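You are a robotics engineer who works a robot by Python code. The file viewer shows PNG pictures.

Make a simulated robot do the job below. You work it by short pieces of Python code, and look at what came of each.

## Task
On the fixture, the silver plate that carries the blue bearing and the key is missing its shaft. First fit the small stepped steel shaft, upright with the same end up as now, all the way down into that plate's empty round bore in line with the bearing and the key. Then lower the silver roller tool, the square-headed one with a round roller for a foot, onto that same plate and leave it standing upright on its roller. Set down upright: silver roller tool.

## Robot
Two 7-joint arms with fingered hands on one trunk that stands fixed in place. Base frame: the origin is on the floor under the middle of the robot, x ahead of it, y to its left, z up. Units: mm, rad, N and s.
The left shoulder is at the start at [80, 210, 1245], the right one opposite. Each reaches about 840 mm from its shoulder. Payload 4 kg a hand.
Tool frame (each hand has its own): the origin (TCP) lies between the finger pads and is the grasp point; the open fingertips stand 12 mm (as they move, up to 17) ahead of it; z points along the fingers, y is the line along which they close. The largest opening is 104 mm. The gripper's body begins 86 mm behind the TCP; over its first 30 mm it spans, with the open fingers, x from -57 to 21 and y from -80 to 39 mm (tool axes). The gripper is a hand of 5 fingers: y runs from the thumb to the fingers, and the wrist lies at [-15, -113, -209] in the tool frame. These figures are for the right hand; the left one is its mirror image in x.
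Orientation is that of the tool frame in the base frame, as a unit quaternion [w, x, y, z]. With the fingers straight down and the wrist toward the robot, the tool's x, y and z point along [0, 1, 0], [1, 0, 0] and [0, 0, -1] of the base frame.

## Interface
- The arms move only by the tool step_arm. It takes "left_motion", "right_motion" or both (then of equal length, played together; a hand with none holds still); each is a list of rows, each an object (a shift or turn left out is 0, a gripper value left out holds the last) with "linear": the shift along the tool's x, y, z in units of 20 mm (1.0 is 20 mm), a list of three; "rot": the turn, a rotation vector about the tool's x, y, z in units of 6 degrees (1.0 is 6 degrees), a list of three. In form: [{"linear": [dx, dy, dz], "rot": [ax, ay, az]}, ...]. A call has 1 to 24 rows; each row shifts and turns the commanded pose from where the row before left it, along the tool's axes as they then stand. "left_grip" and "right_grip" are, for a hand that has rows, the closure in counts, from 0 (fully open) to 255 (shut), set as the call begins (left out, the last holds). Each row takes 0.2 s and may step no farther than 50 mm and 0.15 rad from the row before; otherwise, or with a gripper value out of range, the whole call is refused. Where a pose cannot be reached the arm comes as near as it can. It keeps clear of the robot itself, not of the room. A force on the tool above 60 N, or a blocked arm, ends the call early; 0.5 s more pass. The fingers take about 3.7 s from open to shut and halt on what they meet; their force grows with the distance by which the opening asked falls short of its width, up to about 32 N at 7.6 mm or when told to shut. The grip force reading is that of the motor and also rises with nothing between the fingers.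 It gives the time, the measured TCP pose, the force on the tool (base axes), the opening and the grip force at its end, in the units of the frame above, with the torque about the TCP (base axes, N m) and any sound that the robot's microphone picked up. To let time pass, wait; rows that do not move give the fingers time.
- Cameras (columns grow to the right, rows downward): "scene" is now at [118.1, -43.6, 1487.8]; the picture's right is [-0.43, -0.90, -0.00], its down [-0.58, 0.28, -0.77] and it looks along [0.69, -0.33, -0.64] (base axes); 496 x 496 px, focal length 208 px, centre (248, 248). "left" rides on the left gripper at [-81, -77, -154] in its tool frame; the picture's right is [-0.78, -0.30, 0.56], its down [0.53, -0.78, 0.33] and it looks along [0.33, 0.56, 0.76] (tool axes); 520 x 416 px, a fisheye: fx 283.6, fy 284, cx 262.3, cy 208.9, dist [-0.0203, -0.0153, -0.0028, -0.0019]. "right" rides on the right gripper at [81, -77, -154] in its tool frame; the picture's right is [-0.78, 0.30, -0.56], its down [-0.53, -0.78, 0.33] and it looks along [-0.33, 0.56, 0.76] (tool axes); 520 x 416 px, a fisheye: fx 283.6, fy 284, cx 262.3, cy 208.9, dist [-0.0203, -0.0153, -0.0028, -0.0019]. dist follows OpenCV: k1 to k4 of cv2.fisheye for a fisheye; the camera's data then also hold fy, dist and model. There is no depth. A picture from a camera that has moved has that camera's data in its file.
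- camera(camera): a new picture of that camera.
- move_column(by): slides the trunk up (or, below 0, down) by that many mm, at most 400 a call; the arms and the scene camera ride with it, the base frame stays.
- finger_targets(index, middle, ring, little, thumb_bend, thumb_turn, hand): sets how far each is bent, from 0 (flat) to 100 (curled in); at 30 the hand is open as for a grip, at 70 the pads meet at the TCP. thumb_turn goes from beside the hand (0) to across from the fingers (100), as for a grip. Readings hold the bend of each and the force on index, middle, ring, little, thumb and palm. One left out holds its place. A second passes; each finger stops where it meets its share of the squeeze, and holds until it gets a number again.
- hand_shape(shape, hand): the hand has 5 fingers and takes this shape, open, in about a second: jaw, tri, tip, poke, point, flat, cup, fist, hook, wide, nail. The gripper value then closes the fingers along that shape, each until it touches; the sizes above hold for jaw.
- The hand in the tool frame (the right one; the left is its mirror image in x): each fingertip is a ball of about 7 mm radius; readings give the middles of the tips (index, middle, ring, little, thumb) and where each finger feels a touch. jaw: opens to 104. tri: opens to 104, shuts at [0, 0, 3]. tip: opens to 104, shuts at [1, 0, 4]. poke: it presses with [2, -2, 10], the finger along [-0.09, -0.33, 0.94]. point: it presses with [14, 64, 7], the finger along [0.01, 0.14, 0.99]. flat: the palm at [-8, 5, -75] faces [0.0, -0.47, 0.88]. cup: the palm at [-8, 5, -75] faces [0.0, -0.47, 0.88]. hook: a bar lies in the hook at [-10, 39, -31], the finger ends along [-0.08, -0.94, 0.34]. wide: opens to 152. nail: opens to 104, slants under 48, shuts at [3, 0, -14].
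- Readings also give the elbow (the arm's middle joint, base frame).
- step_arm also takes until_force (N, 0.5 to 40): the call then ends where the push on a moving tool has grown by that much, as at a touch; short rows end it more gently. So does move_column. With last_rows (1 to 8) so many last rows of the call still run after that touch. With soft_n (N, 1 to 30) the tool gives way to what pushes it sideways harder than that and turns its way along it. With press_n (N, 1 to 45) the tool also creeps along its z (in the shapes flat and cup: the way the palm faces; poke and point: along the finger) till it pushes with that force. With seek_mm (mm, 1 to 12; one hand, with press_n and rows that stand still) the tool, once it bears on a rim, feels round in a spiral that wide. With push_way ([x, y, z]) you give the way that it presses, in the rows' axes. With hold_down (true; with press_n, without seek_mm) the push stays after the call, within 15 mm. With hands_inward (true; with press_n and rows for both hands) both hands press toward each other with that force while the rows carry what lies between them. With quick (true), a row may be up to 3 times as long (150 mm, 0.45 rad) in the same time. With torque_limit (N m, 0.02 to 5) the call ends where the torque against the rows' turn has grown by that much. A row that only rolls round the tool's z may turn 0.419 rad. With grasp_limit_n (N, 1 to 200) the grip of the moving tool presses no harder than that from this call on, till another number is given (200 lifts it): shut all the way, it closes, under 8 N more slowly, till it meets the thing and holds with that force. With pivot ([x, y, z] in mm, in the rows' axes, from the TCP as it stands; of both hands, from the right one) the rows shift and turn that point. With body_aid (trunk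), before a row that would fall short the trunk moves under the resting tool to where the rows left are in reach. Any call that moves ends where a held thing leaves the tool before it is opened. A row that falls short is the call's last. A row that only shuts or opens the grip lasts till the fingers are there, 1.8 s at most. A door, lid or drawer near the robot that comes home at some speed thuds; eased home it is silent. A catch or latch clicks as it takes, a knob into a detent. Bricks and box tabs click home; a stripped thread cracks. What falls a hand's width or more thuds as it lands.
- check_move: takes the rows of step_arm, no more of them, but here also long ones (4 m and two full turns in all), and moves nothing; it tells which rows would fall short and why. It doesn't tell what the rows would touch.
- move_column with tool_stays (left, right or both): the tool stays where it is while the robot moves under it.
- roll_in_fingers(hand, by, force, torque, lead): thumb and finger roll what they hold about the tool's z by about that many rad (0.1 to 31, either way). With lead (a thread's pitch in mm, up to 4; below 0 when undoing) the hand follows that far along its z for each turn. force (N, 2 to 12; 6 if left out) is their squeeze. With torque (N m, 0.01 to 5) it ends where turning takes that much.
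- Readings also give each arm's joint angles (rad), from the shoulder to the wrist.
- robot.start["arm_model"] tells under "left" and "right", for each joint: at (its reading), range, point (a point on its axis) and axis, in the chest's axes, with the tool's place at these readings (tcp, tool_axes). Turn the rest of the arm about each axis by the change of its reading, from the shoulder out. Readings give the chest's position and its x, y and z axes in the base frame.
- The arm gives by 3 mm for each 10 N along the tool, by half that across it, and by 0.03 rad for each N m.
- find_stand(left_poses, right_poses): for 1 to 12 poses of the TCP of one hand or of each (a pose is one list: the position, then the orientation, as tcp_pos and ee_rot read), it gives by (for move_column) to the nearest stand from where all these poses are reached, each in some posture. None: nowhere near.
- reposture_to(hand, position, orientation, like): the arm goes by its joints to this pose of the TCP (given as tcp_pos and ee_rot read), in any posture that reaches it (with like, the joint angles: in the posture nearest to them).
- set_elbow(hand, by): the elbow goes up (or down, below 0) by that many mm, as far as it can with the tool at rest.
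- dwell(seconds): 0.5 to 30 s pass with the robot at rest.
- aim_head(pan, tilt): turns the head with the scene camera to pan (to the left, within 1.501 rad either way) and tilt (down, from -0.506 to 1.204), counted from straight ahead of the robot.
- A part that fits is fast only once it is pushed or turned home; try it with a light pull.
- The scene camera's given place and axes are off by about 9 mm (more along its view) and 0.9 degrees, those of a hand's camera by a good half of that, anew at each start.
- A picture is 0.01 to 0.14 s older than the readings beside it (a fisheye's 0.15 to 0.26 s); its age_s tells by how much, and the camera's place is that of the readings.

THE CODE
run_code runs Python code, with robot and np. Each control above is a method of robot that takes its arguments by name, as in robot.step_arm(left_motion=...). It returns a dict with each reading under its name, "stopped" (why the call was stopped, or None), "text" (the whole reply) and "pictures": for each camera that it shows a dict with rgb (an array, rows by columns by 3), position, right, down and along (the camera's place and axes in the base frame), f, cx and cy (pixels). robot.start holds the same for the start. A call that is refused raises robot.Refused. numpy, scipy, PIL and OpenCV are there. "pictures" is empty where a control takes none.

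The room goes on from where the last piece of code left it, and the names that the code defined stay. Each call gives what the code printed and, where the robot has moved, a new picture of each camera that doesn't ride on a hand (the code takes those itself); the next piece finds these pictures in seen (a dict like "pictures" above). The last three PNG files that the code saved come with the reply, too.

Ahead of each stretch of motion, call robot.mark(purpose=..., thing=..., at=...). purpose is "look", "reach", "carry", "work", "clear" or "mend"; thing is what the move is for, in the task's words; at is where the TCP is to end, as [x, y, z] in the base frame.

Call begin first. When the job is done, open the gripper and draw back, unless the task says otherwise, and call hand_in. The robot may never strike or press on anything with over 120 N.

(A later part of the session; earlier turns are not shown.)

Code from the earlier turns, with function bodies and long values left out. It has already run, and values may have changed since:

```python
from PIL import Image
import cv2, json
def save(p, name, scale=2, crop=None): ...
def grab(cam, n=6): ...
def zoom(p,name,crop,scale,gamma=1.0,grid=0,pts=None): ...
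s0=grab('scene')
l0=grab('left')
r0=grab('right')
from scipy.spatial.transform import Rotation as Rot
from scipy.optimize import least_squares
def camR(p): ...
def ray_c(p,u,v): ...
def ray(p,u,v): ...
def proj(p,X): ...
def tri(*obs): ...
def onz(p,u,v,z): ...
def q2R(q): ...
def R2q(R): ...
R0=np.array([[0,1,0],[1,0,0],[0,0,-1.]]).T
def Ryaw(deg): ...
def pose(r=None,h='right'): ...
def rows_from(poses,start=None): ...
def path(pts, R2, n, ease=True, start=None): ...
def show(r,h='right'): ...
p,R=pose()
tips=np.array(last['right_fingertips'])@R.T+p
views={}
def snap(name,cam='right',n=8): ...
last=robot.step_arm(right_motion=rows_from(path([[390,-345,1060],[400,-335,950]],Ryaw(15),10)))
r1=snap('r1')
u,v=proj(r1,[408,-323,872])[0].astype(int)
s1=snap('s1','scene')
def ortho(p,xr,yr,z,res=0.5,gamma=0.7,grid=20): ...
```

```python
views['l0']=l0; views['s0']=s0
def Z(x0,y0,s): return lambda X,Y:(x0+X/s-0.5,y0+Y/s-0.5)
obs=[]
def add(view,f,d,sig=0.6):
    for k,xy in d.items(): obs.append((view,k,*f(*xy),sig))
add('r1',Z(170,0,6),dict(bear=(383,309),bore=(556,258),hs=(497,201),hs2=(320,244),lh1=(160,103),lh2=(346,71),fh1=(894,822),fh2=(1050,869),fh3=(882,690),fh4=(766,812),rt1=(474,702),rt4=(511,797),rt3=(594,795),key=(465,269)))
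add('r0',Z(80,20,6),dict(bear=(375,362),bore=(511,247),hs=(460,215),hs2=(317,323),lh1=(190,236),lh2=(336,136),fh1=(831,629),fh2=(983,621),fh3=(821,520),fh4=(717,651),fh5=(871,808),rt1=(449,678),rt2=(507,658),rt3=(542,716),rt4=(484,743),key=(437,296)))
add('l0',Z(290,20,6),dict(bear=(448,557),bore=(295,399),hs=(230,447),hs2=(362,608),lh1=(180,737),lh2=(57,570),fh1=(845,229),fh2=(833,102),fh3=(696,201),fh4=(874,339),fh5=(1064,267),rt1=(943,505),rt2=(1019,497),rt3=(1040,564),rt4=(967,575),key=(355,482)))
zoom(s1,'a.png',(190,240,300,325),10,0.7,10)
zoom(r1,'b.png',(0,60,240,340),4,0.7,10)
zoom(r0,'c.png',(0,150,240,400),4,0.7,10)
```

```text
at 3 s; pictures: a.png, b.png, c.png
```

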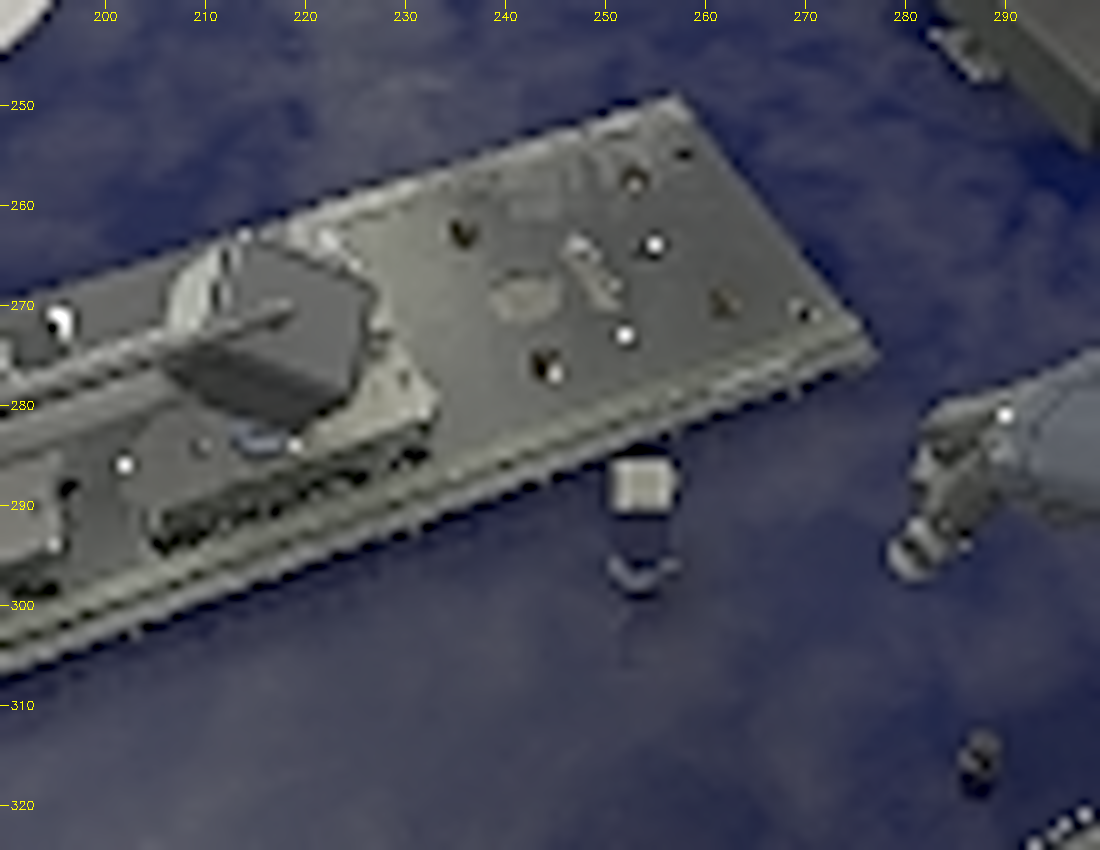

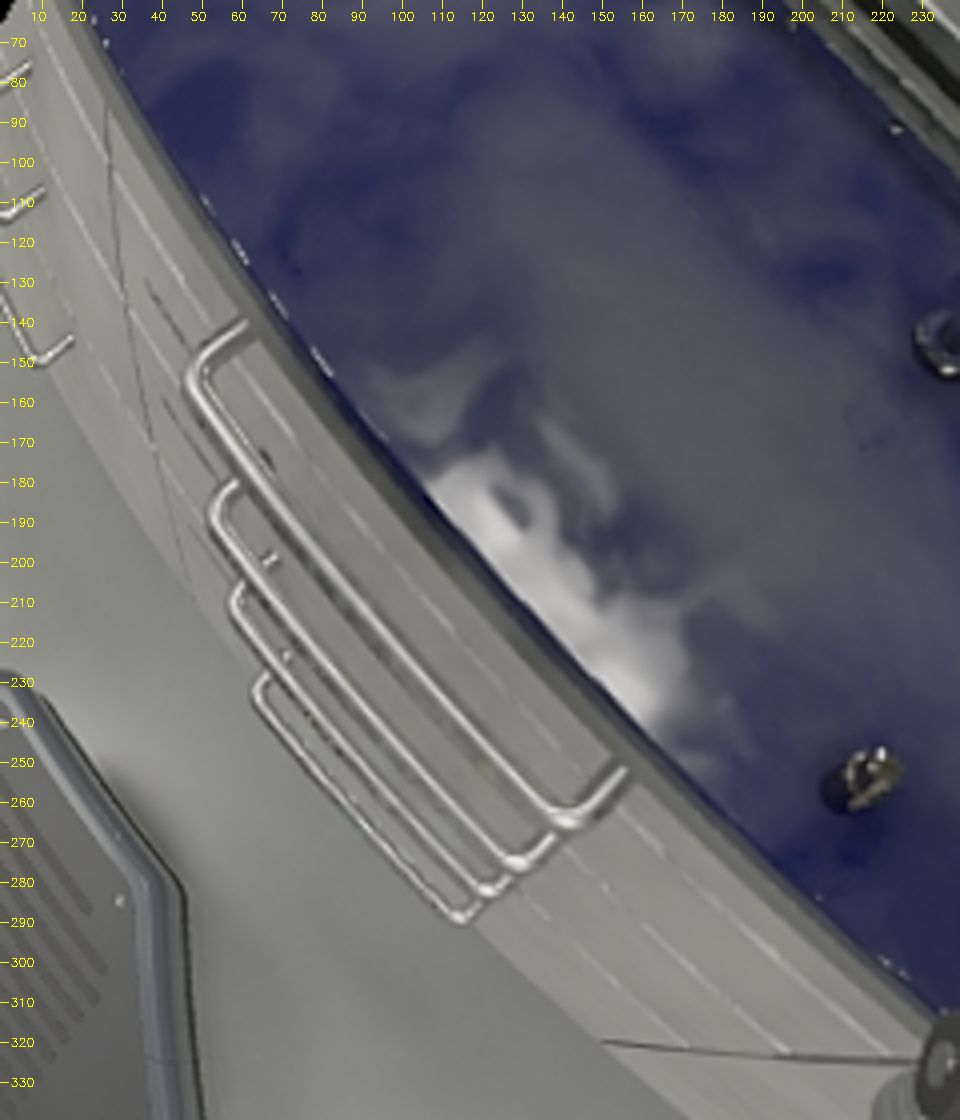

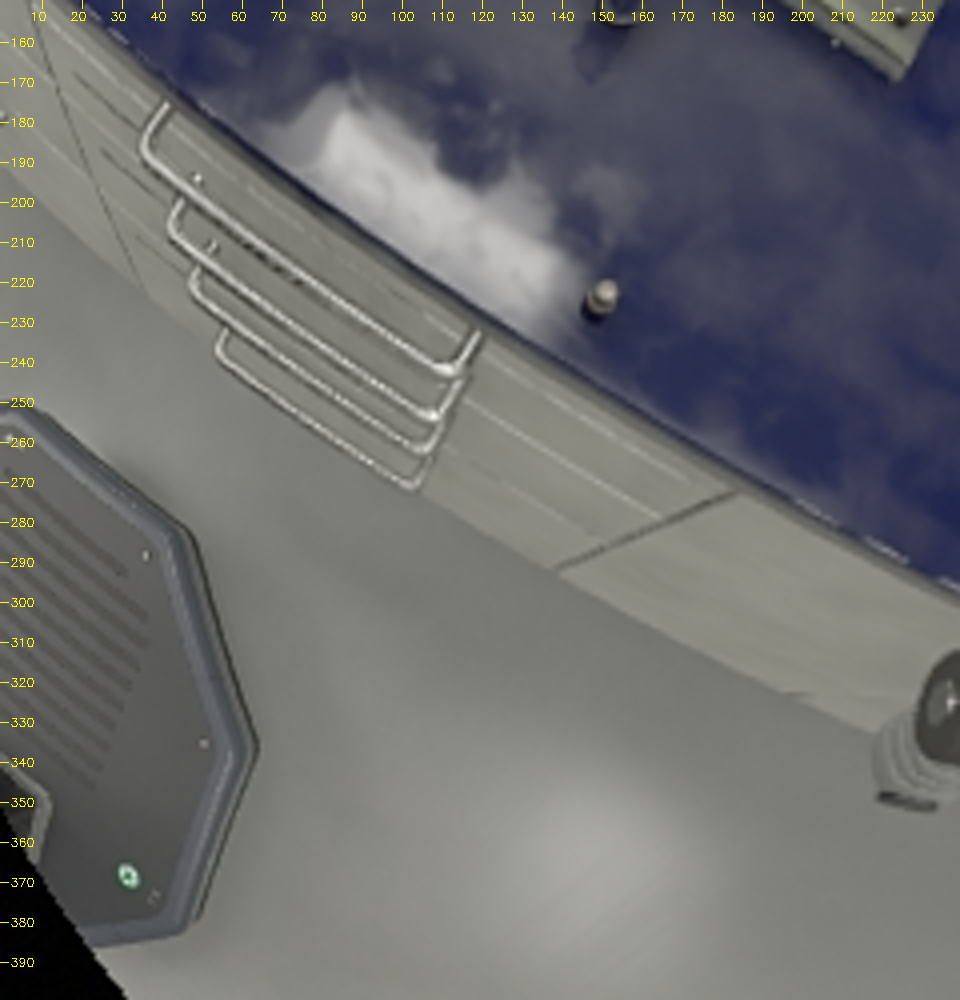

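```python
add('s1',Z(190,240,10),dict(fh1=(652,247),fh2=(683,154),fh4=(623,335),fh5=(804,313),rt1=(611,456),rt2=(672,455),rt3=(675,511),rt4=(613,513),hs2=(203,445),stop=(984,745)))
add('r1',Z(0,60,4),dict(h1=(246,324),h2=(626,770),seam=(603,1041),scr=(120,901),lock=(270,558),h3=(236,484)))
add('r0',Z(0,150,4),dict(h1=(168,104),h2=(479,333),seam=(556,568),scr=(146,555),lock=(212,246),h3=(184,201)))
obs+= [('r1','stop',221,252.2,0.6),('r0','stop',151.2,222.2,0.6)]
# nominal mount of right camera in tool frame
Mr=np.mean([views[k]['R'].T@camR(views[k]) for k in ('r0','r1')],0); U,_,V=np.linalg.svd(Mr); Mr=U@V
tr=np.mean([views[k]['R'].T@(views[k]['position']-views[k]['tcp']) for k in ('r0','r1')],0); print(tr,Mr)
def corr(p,c):
    q=dict(p); R=camR(p); q['position']=np.array(p['position'])+R@c[:3]
    R2=R@Rot.from_rotvec(c[3:6]).as_matrix(); q['right'],q['down'],q['along']=R2.T; return q
toolcam=dict(r0); toolcam['position']=tr; toolcam['right'],toolcam['down'],toolcam['along']=Mr.T
tipobs=[([6,57.4,2.8],271.5,194.3,1.2),([-11.4,58.9,3.7],287.3,205.8,1.2),([-27.8,58.6,0.1],305.3,214,1.2),([0.3,-59.5,1.6],228,339.5,2)]
def BA(verbose=True):
    names=sorted({o[1] for o in obs if sum(1 for q in obs if q[1]==o[1])>1}); vs=sorted({o[0] for o in obs})
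    X0=np.array([tri(*[(views[o[0]],o[2],o[3]) for o in obs if o[1]==n])[0] for n in names])
    ci={'r':0,'l':1,'s':2}; by={v:[o for o in obs if o[0]==v and o[1] in names] for v in vs}
    nv=len(vs)
    def un(x): return x[:18].reshape(3,6),x[18:18+6*nv].reshape(nv,6),x[18+6*nv:].reshape(-1,3)
    def f(x):
        C,D,X=un(x); res=[]
        for i,v in enumerate(vs):
            q=corr(corr(views[v],C[ci[v[0]]]),D[i]); O=by[v]
            res.append(((proj(q,X[[names.index(o[1]) for o in O]])-np.array([o[2:4] for o in O]))/np.array([o[4] for o in O])[:,None]).ravel())
        q=corr(toolcam,C[0])
        for t,u,v,s in tipobs: res.append((proj(q,t)[0]-[u,v])/s)
        res.append((C/np.array([[3,3,4,.006,.006,.006]]*2+[[6,6,9,.01,.01,.01]])).ravel())
        res.append((D/np.array([.3,.3,.3,.001,.001,.001])).ravel())
        for grp in (['bore','hs','hs2'],['fh1','fh2','fh3','fh4','fh5'],['rt1','rt2','rt3','rt4']):
            z=X[[names.index(n) for n in grp],2]; res.append((z-z.mean())/0.3)
        return np.concatenate(res)
    x0=np.r_[np.zeros(18+6*nv),X0.ravel()]
    sc=np.r_[np.tile([1,1,1,.003,.003,.003],3+nv),np.ones(X0.size)]
    S=least_squares(f,x0,x_scale=sc,loss='soft_l1',f_scale=1.5)
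    C,D,X=un(S.x); sd=np.sqrt(np.diag(np.linalg.inv(S.jac.T@S.jac))); sC,_,sX=un(sd)
    if verbose:
        print('rms',np.sqrt(np.mean(S.fun**2)))
        for c,s in zip(C,sC): print(c[:3],np.degrees(c[3:]),'+-',s[:3],np.degrees(s[3:]))
        for n,x,s in zip(names,X,sX): print(n,x,s)
        q=corr(toolcam,C[0]); print('tips',[proj(q,t)[0]-[u,v] for t,u,v,s in tipobs])
    return C,dict(zip(vs,D)),dict(zip(names,X))
C,D,PX=BA()
def cv(name): return corr(corr(views[name],C[{'r':0,'l':1,'s':2}[name[0]]]),D.get(name,np.zeros(6)))
```

```text
[  81.61  -76.52 -152.35] [[-0.78 -0.53 -0.33]
 [ 0.29 -0.78  0.55]
 [-0.56  0.33  0.76]]
rms 2.7301269501781293
[ 3.27 -0.03 -8.41] [0.21 0.29 0.46] +- [0.96 1.14 2.39] [0.25 0.2  0.23]
[3.44 1.35 0.6 ] [-0.23  0.06 -0.  ] +- [2.69 2.2  2.92] [0.28 0.28 0.25]
[-3.08 -3.38  1.48] [ 0.22 -0.17  0.04] +- [4.86 5.   5.86] [0.35 0.35 0.42]
bear [ 637.79 -155.63  897.91] [3.53 1.64 3.05]
bore [ 722.73 -155.81  896.28] [3.97 1.81 2.89]
fh1 [ 675.81 -333.19  876.96] [3.51 1.67 2.91]
fh2 [ 724.69 -377.59  876.95] [3.85 1.96 2.91]
fh3 [ 718.54 -307.25  876.92] [3.87 1.75 2.91]
fh4 [ 636.02 -306.08  876.93] [3.25 1.49 2.9 ]
fh5 [ 619.01 -376.73  876.94] [3.1  1.76 2.91]
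h1 [409.88 -90.67 781.71] [ 4.66  7.04 13.09]
h2 [ 409.46 -284.37  776.43] [ 6.91  1.31 20.46]
h3 [397.65 -95.33 687.19] [ 6.83 11.58 28.23]
hs [ 722.54 -131.49  896.28] [4.02 1.89 2.89]
hs2 [ 641.45 -129.73  896.28] [3.39 1.69 2.88]
key [ 680.44 -151.35  896.87] [3.93 1.73 3.16]
lh1 [640.58 -69.59 897.5 ] [3.81 2.08 3.3 ]
lh2 [724.62 -67.92 894.89] [4.8  2.27 3.62]
lock [409.79 -95.74 590.64] [10.51 16.33 48.76]
rt1 [ 541.16 -248.69  913.44] [3.18 1.32 3.02]
rt2 [ 546.13 -274.    913.64] [3.35 2.44 3.04]
rt3 [ 543.19 -276.21  913.62] [3.29 1.37 3.03]
rt4 [ 528.46 -265.76  913.37] [3.23 1.18 3.03]
scr [211.33 -86.45 262.55] [ 5.48 11.63 52.1 ]
seam [ 426.14 -440.46  116.44] [10.23  9.92 64.63]
stop [ 415.86 -323.78  887.53] [3.13 1.42 5.58]
tips [array([0.15, 0.23]), array([ 0.37, -0.7 ]), array([-0.53,  0.3 ]), array([0.88, 1.34])]
at 3 s; pictures: none, as the robot has not moved
```

```python
mp={'rt1':'rt2','rt2':'rt3','rt3':'rt4','rt4':'rt1'}
obs=[(o[0],mp.get(o[1],o[1]),*o[2:]) if o[0] in('l0','s1') else o for o in obs]
for k in ('r0','r1'): print(views[k]['R'].T@(views[k]['position']-views[k]['tcp']))
rr=robot.camera(camera='right'); print(rr['text'])
C,D,PX=BA()
```

```text
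[  81.22  -76.8  -151.88]
[  82.    -76.25 -152.82]
taken
rms 0.4638500592060812
[ 3.37  0.37 -8.47] [0.3  0.26 0.39] +- [0.91 1.16 2.35] [0.25 0.19 0.23]
[2.49 1.96 0.9 ] [-0.19  0.09  0.02] +- [2.51 1.95 2.75] [0.25 0.27 0.24]
[-3.04 -4.15  2.17] [ 0.17 -0.19  0.08] +- [4.73 5.   5.87] [0.36 0.35 0.42]
bear [ 637.96 -154.96  897.71] [3.5  1.59 2.99]
bore [ 722.7  -155.12  896.31] [3.94 1.78 2.83]
fh1 [ 675.64 -332.62  877.2 ] [3.45 1.65 2.85]
fh2 [ 724.54 -376.95  877.19] [3.8  1.94 2.85]
fh3 [ 718.35 -306.62  877.16] [3.82 1.73 2.85]
fh4 [ 635.86 -305.57  877.16] [3.19 1.47 2.84]
fh5 [ 618.86 -376.13  877.18] [3.04 1.73 2.85]
h1 [409.98 -89.78 780.11] [ 4.66  7.05 13.15]
h2 [ 408.44 -284.36  779.49] [ 6.81  1.28 20.18]
h3 [398.   -94.02 684.07] [ 6.84 11.6  28.32]
hs [ 722.48 -130.77  896.32] [3.98 1.86 2.83]
hs2 [ 641.42 -129.14  896.31] [3.37 1.66 2.83]
key [ 680.48 -150.68  896.83] [3.89 1.69 3.1 ]
lh1 [640.65 -68.81 897.33] [3.76 2.02 3.23]
lh2 [724.38 -67.19 895.04] [4.72 2.23 3.53]
lock [410.57 -93.94 585.53] [10.55 16.38 48.95]
rt1 [ 537.11 -248.64  914.56] [2.65 1.14 2.53]
rt2 [ 555.12 -257.85  914.53] [2.72 1.33 2.54]
rt3 [ 544.95 -275.81  914.5 ] [2.66 1.13 2.54]
rt4 [ 527.2  -266.41  914.47] [2.58 1.1  2.54]
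scr [211.19 -86.75 262.87] [ 5.44 11.64 52.08]
seam [ 426.26 -439.7   120.04] [10.21  9.74 64.17]
stop [ 415.69 -323.71  887.9 ] [3.06 1.38 5.45]
tips [array([0.18, 0.2 ]), array([ 0.39, -0.7 ]), array([-0.52,  0.33]), array([0.67, 1.15])]
at 3 s; pictures: none, as the robot has not moved
```

```python
robot.mark(purpose='reach',thing='small stepped steel shaft',at=[416,-324,905])
last=robot.hand_shape(shape='tri',hand='right'); show(last)
last=robot.step_arm(right_motion=rows_from(path([[414,-325,935],[416,-323.5,905]],Ryaw(15),8)),right_grip=150)
show(last)
r2=snap('r2'); save(r2,'r.png',2); r2['tips']=np.array(last['right_fingertips'])
print(r2['R'].T@(r2['position']-r2['tcp']))
zoom(r2,'r2.png',(200,205,320,315),9,0.6,10,pts=np.vstack([proj(corr(toolcam,C[0]),r2['tips']),proj(cv('r2'),PX['stop'])]))
```

```text
stopped None t 4.0
  right_tcp_pos [399.0, -335.7, 949.2]
  right_ee_rot [0.001, 0.61, 0.792, 0.0]
  right_ft_force [0.8, 0.0, -0.7]
  right_wrist_torque [-0.01, 0.02, 0.01]
  right_grip_width 102.5
  right_grasp_force 0.1
  right_shape tri
  right_bend [31.0, 30.0, 92.0, 92.0, 30.0, 97.0]
  right_finger forces [0.0, 0.0, 0.0, 0.0, 0.0, 0.0]
  right_fingertips [[7.7, 57.7, 2.4], [-8.9, 58.9, 4.1], [-25.7, -7.6, -50.0], [-35.8, -8.9, -55.6], [0.3, -59.5, 1.6]]
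  right_joint angles [1.604, 0.468, -1.126, 2.032, 0.794, -1.585, -0.38]
  right_elbow [58.0, -339.1, 972.7]
  chest position [2.7, -1.5, 1243.7]
stopped None t 6.1
  right_tcp_pos [417.2, -321.9, 904.8]
  right_ee_rot [0.001, 0.61, 0.792, 0.0]
  right_ft_force [0.0, 0.6, 0.0]
  right_wrist_torque [-0.02, -0.01, -0.03]
  right_grip_width 43.1
  right_grasp_force 0.1
  right_shape tri
  right_bend [54.0, 54.0, 95.0, 96.0, 52.0, 100.0]
  right_finger forces [0.1, 0.1, 0.0, 0.0, 0.0, 0.0]
  right_fingertips [[8.1, 28.1, 3.9], [-8.4, 28.1, 4.7], [-25.1, -6.5, -55.8], [-37.2, -8.6, -62.0], [-0.4, -28.9, 3.5]]
  right_joint angles [1.609, 0.354, -1.199, 1.946, 0.674, -1.471, -0.452]
  right_elbow [58.7, -305.3, 962.3]
  right joints allow a turn about the tool's z of [1.571, -3.316]
  chest position [2.3, -1.1, 1244.2]
[  81.11  -76.79 -154.12]
at 6 s; pictures: scene, r.png, r2.png
```

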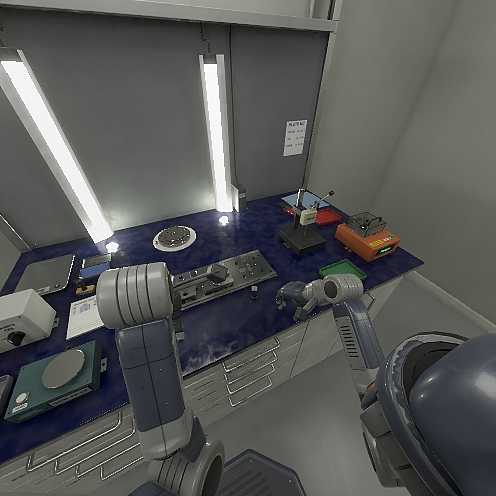

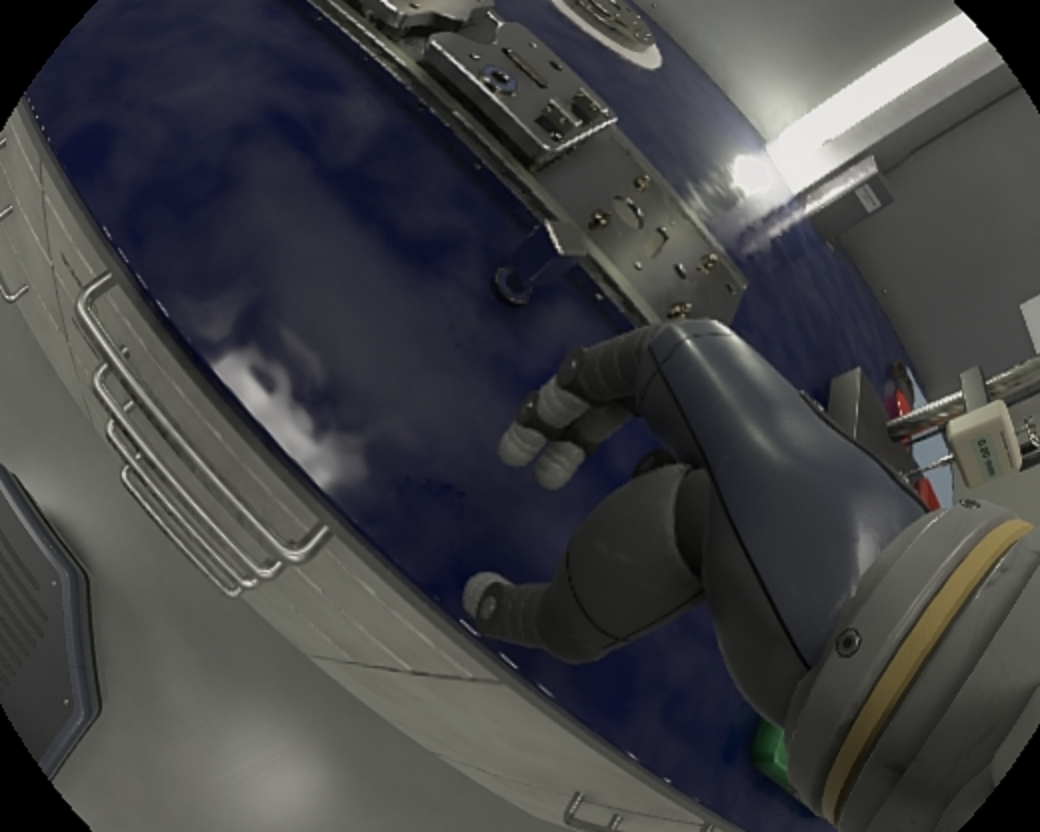

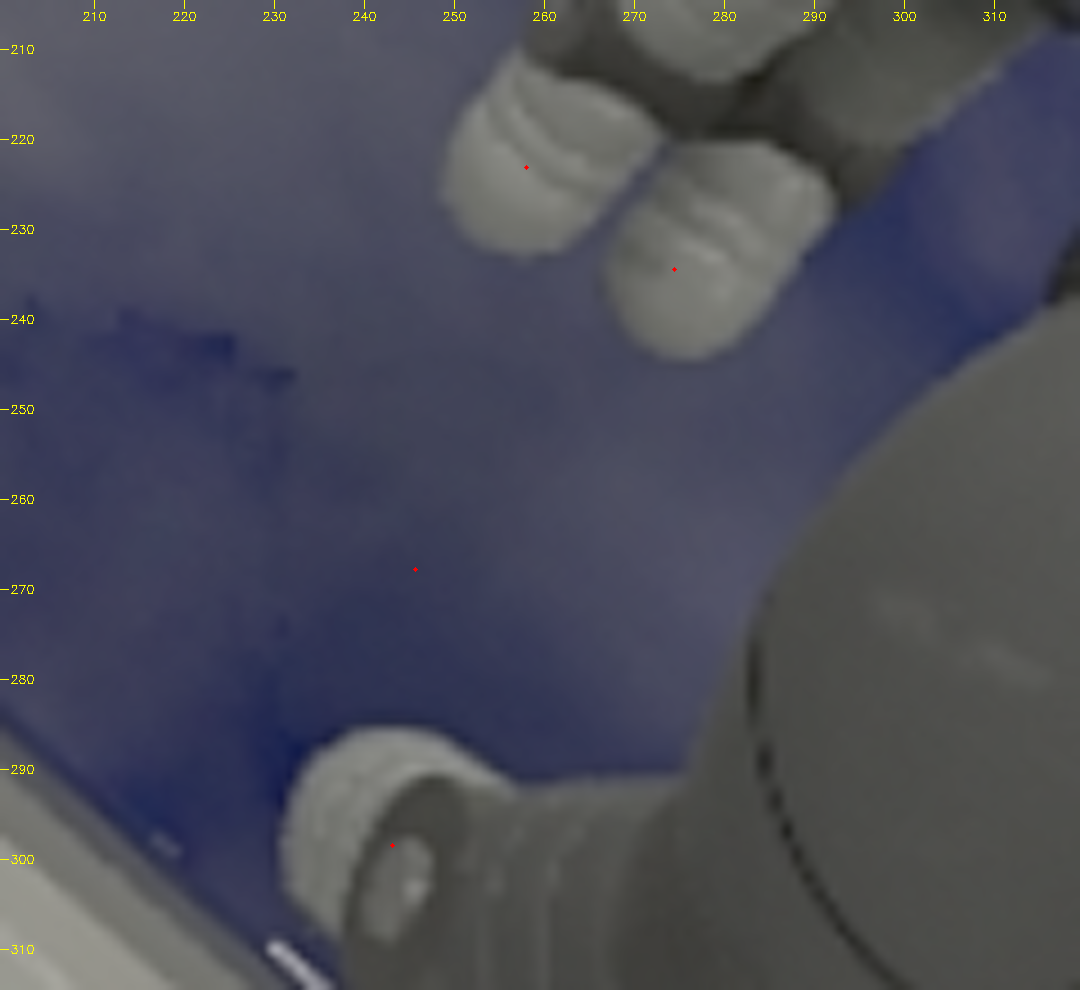

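```python
print(last['text'])
s2=snap('s2','scene'); l2=snap('l2','left')
a=zoom(s1,'a.png',(240,270,340,345),6,0.6,10); b=zoom(s2,'a.png',(240,270,340,345),6,0.6,10)
Image.fromarray(np.hstack([a,b])).save('a.png')
Image.fromarray(np.hstack([ortho(cv(k),(350,600),(-400,-220),862,0.45,0.6) for k in ('r0','r1','r2')])).save('b.png')
save(l2,'c.png',2)
```

```text
time: 6.1
left_tcp_pos: [429.1, -5.1, 1088.8]
left_ee_rot: [-0.001, 0.707, 0.707, 0.0]
left_ft_force: [-0.2, 0.0, -0.1]
left_wrist_torque: [0.0, -0.03, 0.03]
left_grip_width: 103.8
left_grasp_force: 0.1
left_shape: jaw
left_bend: [30.0, 30.0, 30.0, 30.0, 30.0, 97.0]
left_finger forces: [0.1, 0.0, 0.0, 0.0, 0.0, 0.0]
left_fingertips: [[-6.0, 58.2, 3.3], [11.1, 58.3, 3.6], [28.3, 60.6, 0.3], [43.3, 56.8, -19.7], [-0.4, -58.4, 2.2]]
left_joint angles: [-0.993, 0.819, 0.347, 1.923, -0.721, -2.012, 0.133]
left_elbow: [188.1, 35.4, 1027.3]
right_tcp_pos: [417.2, -321.9, 904.8]
right_ee_rot: [0.001, 0.61, 0.792, 0.0]
right_ft_force: [0.0, 0.6, 0.0]
right_wrist_torque: [-0.02, -0.01, -0.03]
right_grip_width: 43.1
right_grasp_force: 0.1
right_shape: tri
right_bend: [54.0, 54.0, 95.0, 96.0, 52.0, 100.0]
right_finger forces: [0.1, 0.1, 0.0, 0.0, 0.0, 0.0]
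right_fingertips: [[8.1, 28.1, 3.9], [-8.4, 28.1, 4.7], [-25.1, -6.5, -55.8], [-37.2, -8.6, -62.0], [-0.4, -28.9, 3.5]]
right_joint angles: [1.609, 0.354, -1.199, 1.946, 0.674, -1.471, -0.452]
right_elbow: [58.7, -305.3, 962.3]
right joints allow a turn about the tool's z of: [1.571, -3.316]
trunk travel left (down, up): [-620.0, 220.0]
chest position: [2.3, -1.1, 1244.2]
chest axes: [[1.0, 0.0, -0.0018], [0.0, 1.0, 0.0012], [0.0018, -0.0012, 1.0]]
head pan, tilt: [-0.449, 0.696]
at 6 s; pictures: a.png, b.png, c.png
```

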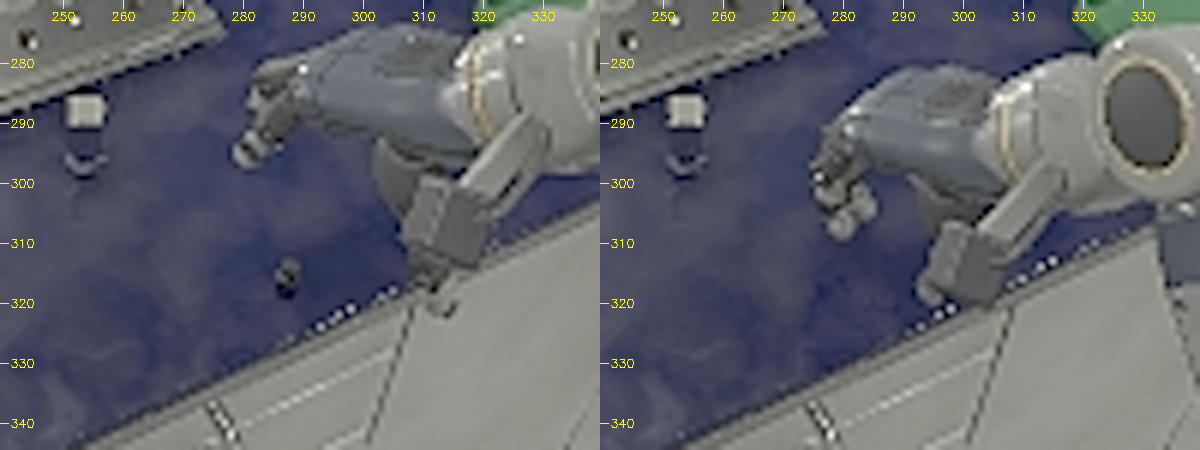

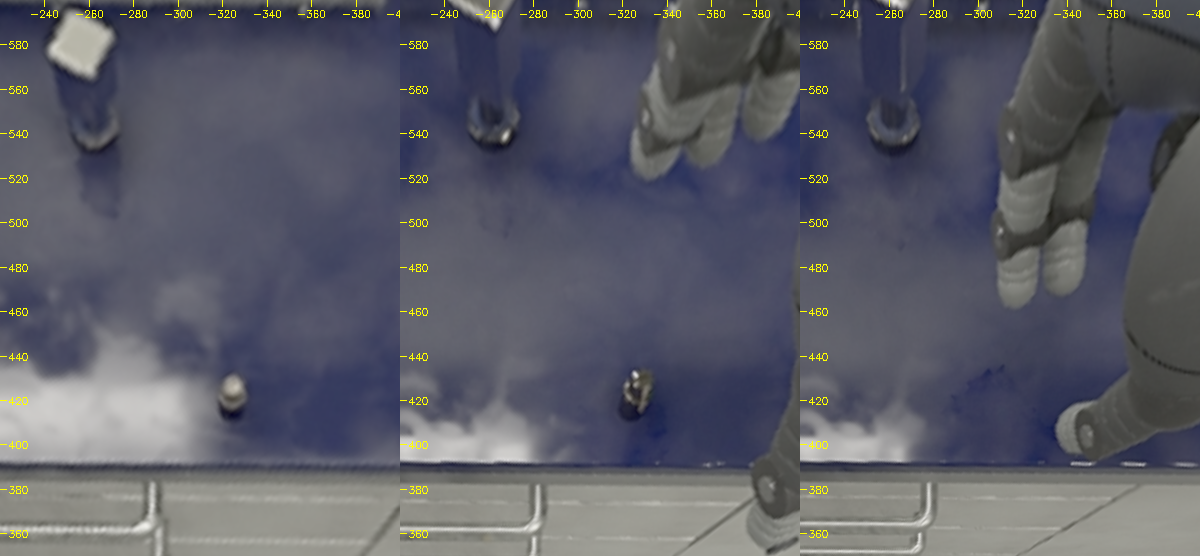

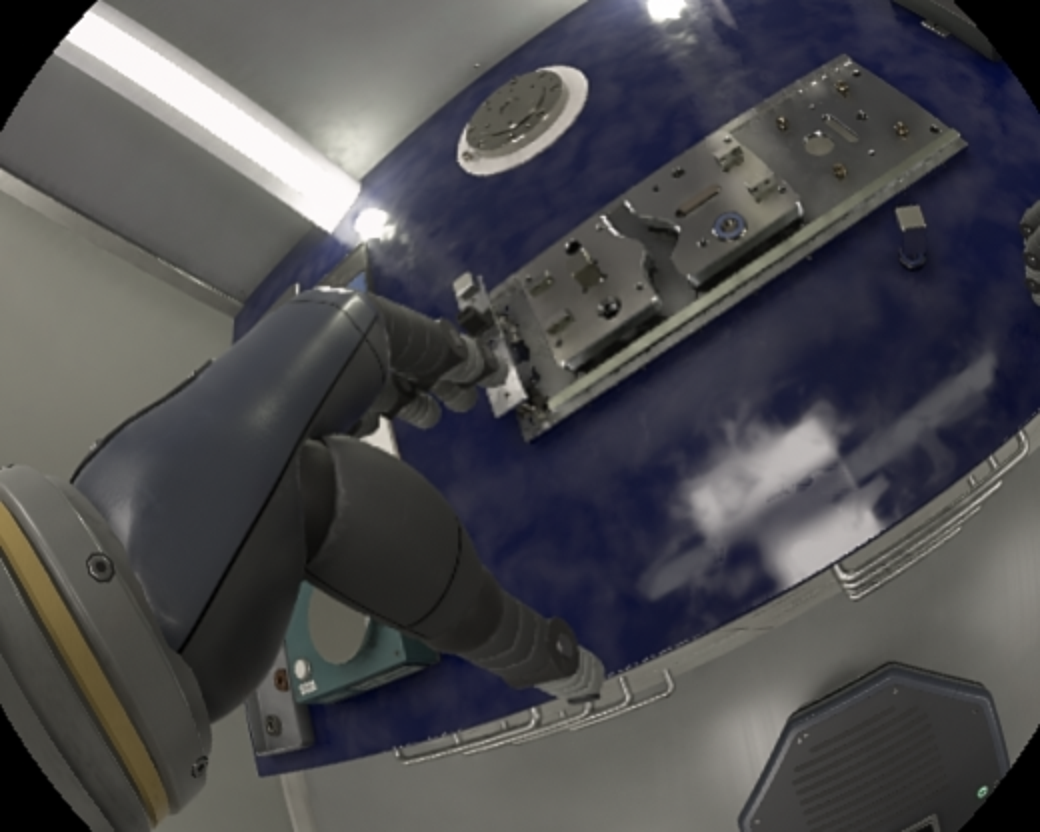

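```python
def diffimg(a,b,s=2):
    A=cv2.GaussianBlur(np.asarray(a['rgb']).astype(np.float32),(0,0),1.0); B=cv2.GaussianBlur(np.asarray(b['rgb']).astype(np.float32),(0,0),1.0)
    B*=A.mean()/B.mean()
    d=np.clip(128+(B-A)*4,0,255).astype(np.uint8); return cv2.resize(d,None,fx=s,fy=s,interpolation=cv2.INTER_CUBIC)
Image.fromarray(diffimg(s1,s2)).save('a.png')
zoom(s2,'b.png',(0,170,496,496),2.6,0.65,20)
zoom(r2,'c.png',(0,0,520,416),2.5,0.55,20)
```

```text
at 6 s; pictures: a.png, b.png, c.png
```

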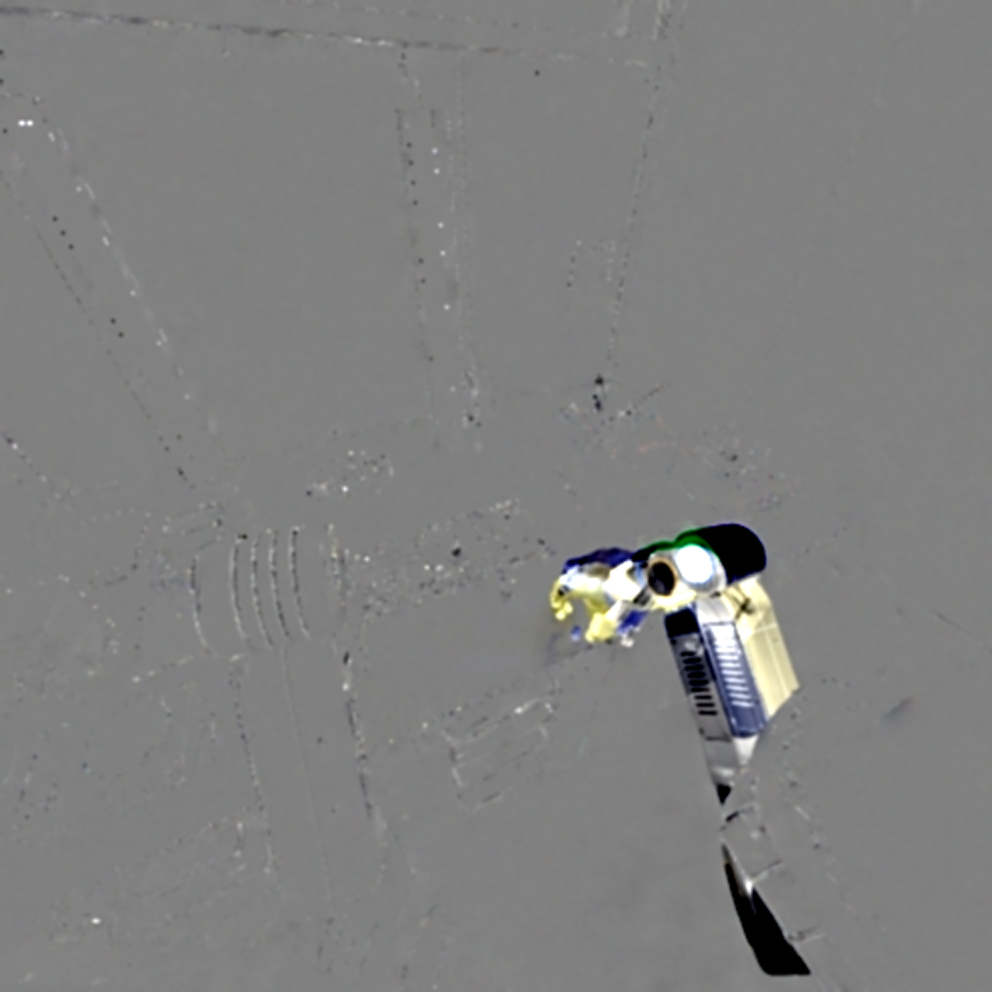

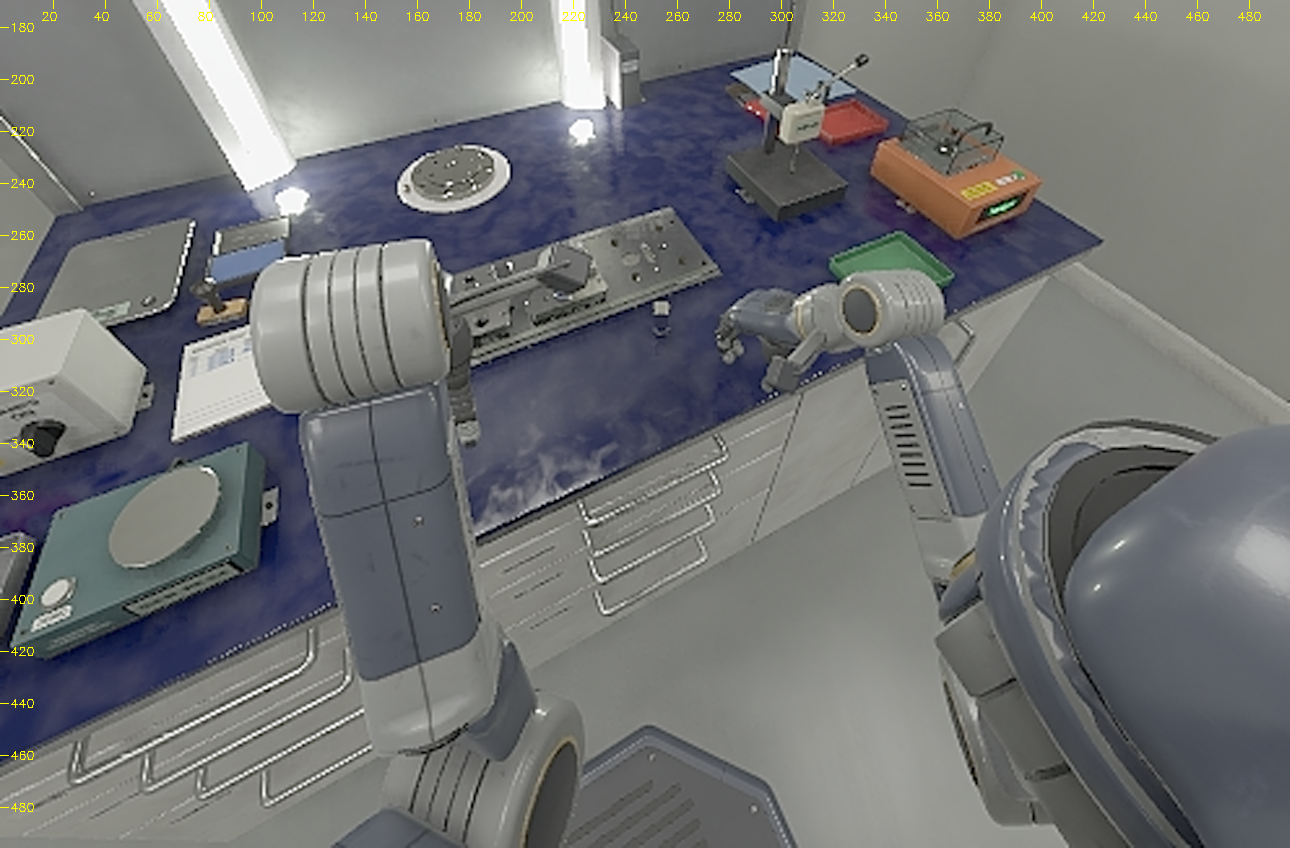

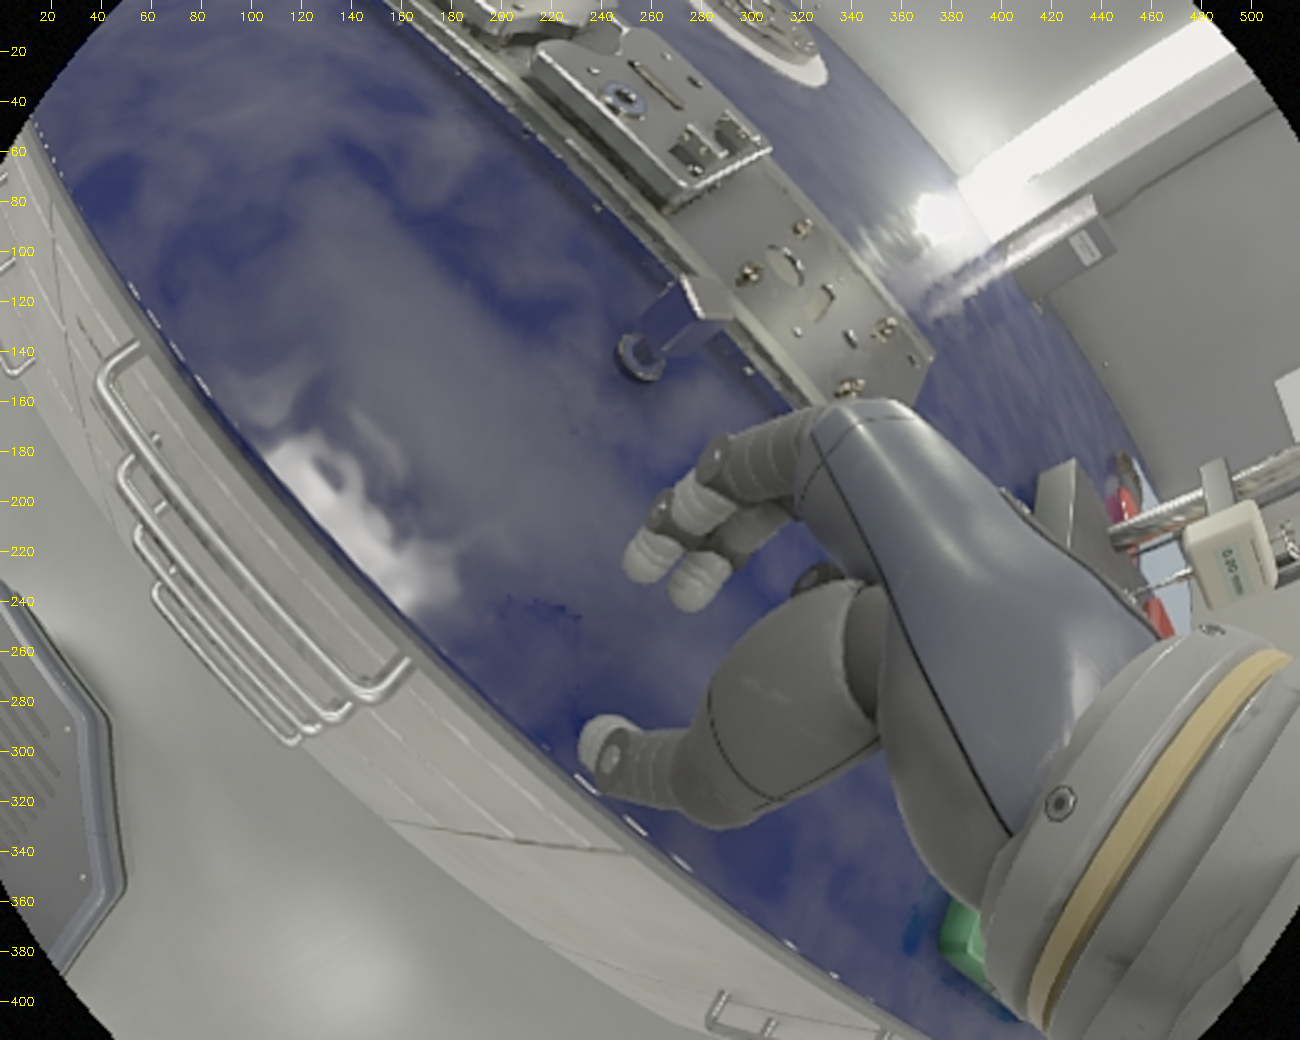

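```python
Image.fromarray(np.hstack([ortho(cv(k),(350,700),(-600,-250),862,0.6,0.6) for k in ('s2','r2')])).save('b.png')
Image.fromarray(np.hstack([ortho(cv(k),(350,700),(-600,-250),862,0.6,0.6) for k in ('s0','r0')])).save('a.png')
zoom(r2,'c.png',(280,190,380,270),10,0.5,10)
```

```text
at 6 s; pictures: b.png, a.png, c.png
```

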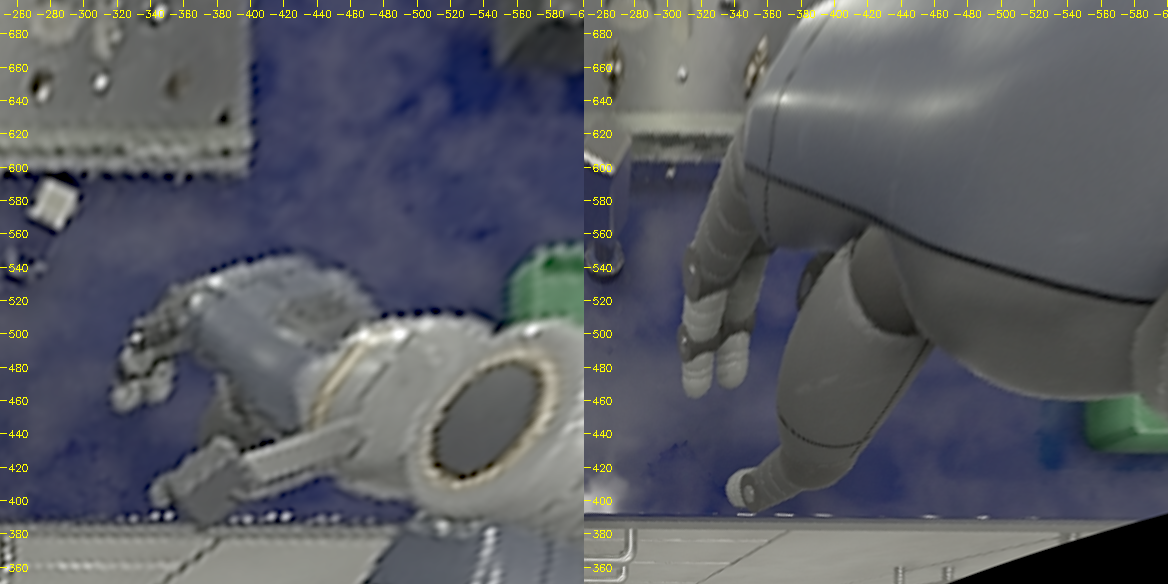

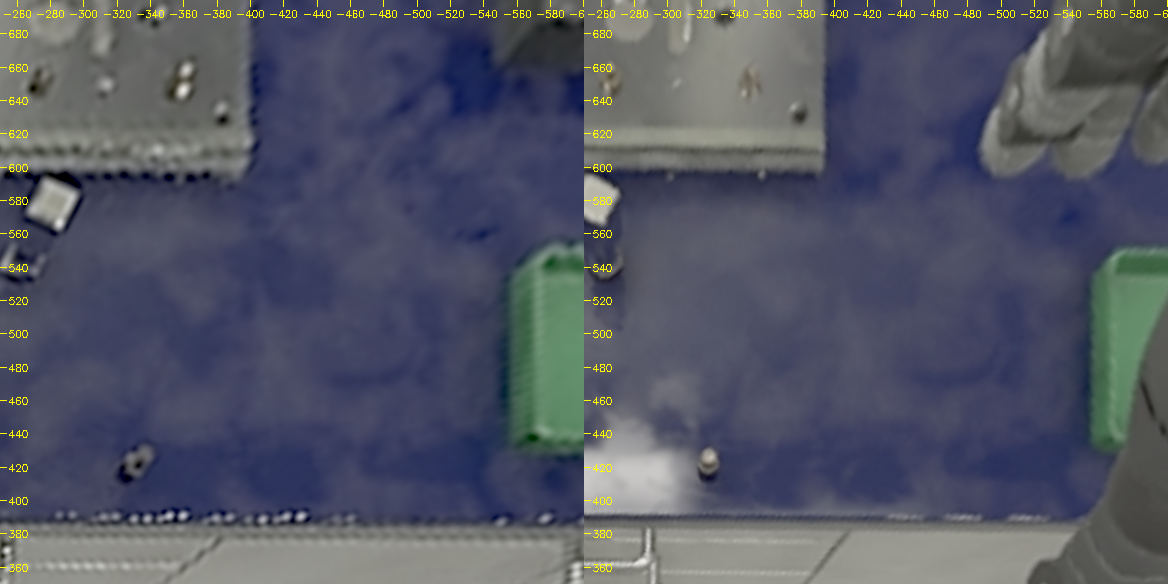

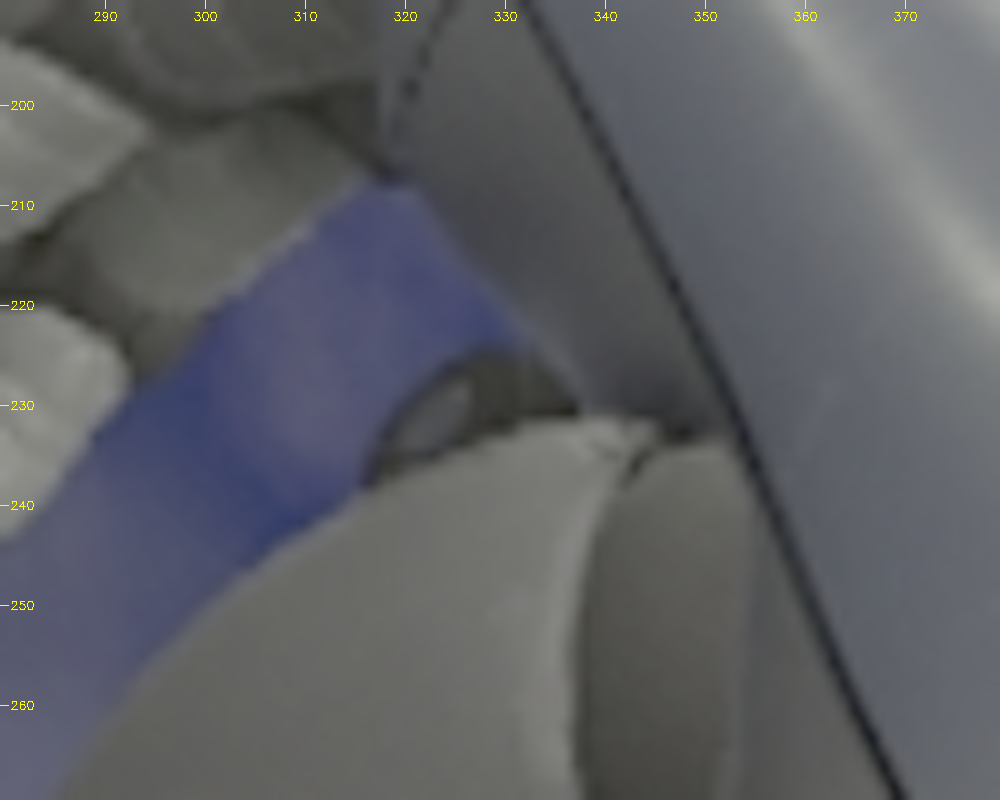

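```python
robot.mark(purpose='look',thing='small stepped steel shaft',at=[432,-392,945])
last=robot.step_arm(right_motion=rows_from(path([[419,-330,948],[432,-392,945]],Ryaw(15),7)))
show(last); print([k for k in last if k not in robot.start])
r3=snap('r3'); s3=snap('s3','scene'); zoom(r3,'r.png',(0,0,520,416),2,0.7,20); r3['tips']=np.array(last['right_fingertips'])
print(r3['R'].T@(r3['position']-r3['tcp']))
Image.fromarray(np.hstack([ortho(cv(k),(350,700),(-600,-250),862,0.6,0.6) for k in ('s3','r3')])).save('b.png')
```

```text
stopped None t 7.9
  right_tcp_pos [432.1, -394.1, 945.7]
  right_ee_rot [0.0, 0.607, 0.795, 0.001]
  right_ft_force [-0.1, 0.1, 0.3]
  right_wrist_torque [-0.02, -0.02, -0.02]
  right_grip_width 43.1
  right_grasp_force 0.1
  right_shape tri
  right_bend [54.0, 54.0, 95.0, 96.0, 52.0, 100.0]
  right_finger forces [0.1, 0.0, 0.1, 0.0, 0.1, 0.1]
  right_fingertips [[8.1, 28.1, 3.9], [-8.4, 28.1, 4.7], [-25.1, -6.5, -55.8], [-37.2, -8.6, -62.0], [-0.4, -28.9, 3.5]]
  right_joint angles [1.497, 0.641, -1.011, 1.784, 0.927, -1.499, -0.461]
  right_elbow [76.0, -383.5, 999.8]
  right joints allow a turn about the tool's z of [1.571, -2.967]
  chest position [3.8, -1.8, 1245.3]
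["right joints allow a turn about the tool's z of"]
[  81.82  -76.25 -153.22]
at 8 s; pictures: scene, r.png, b.png
```

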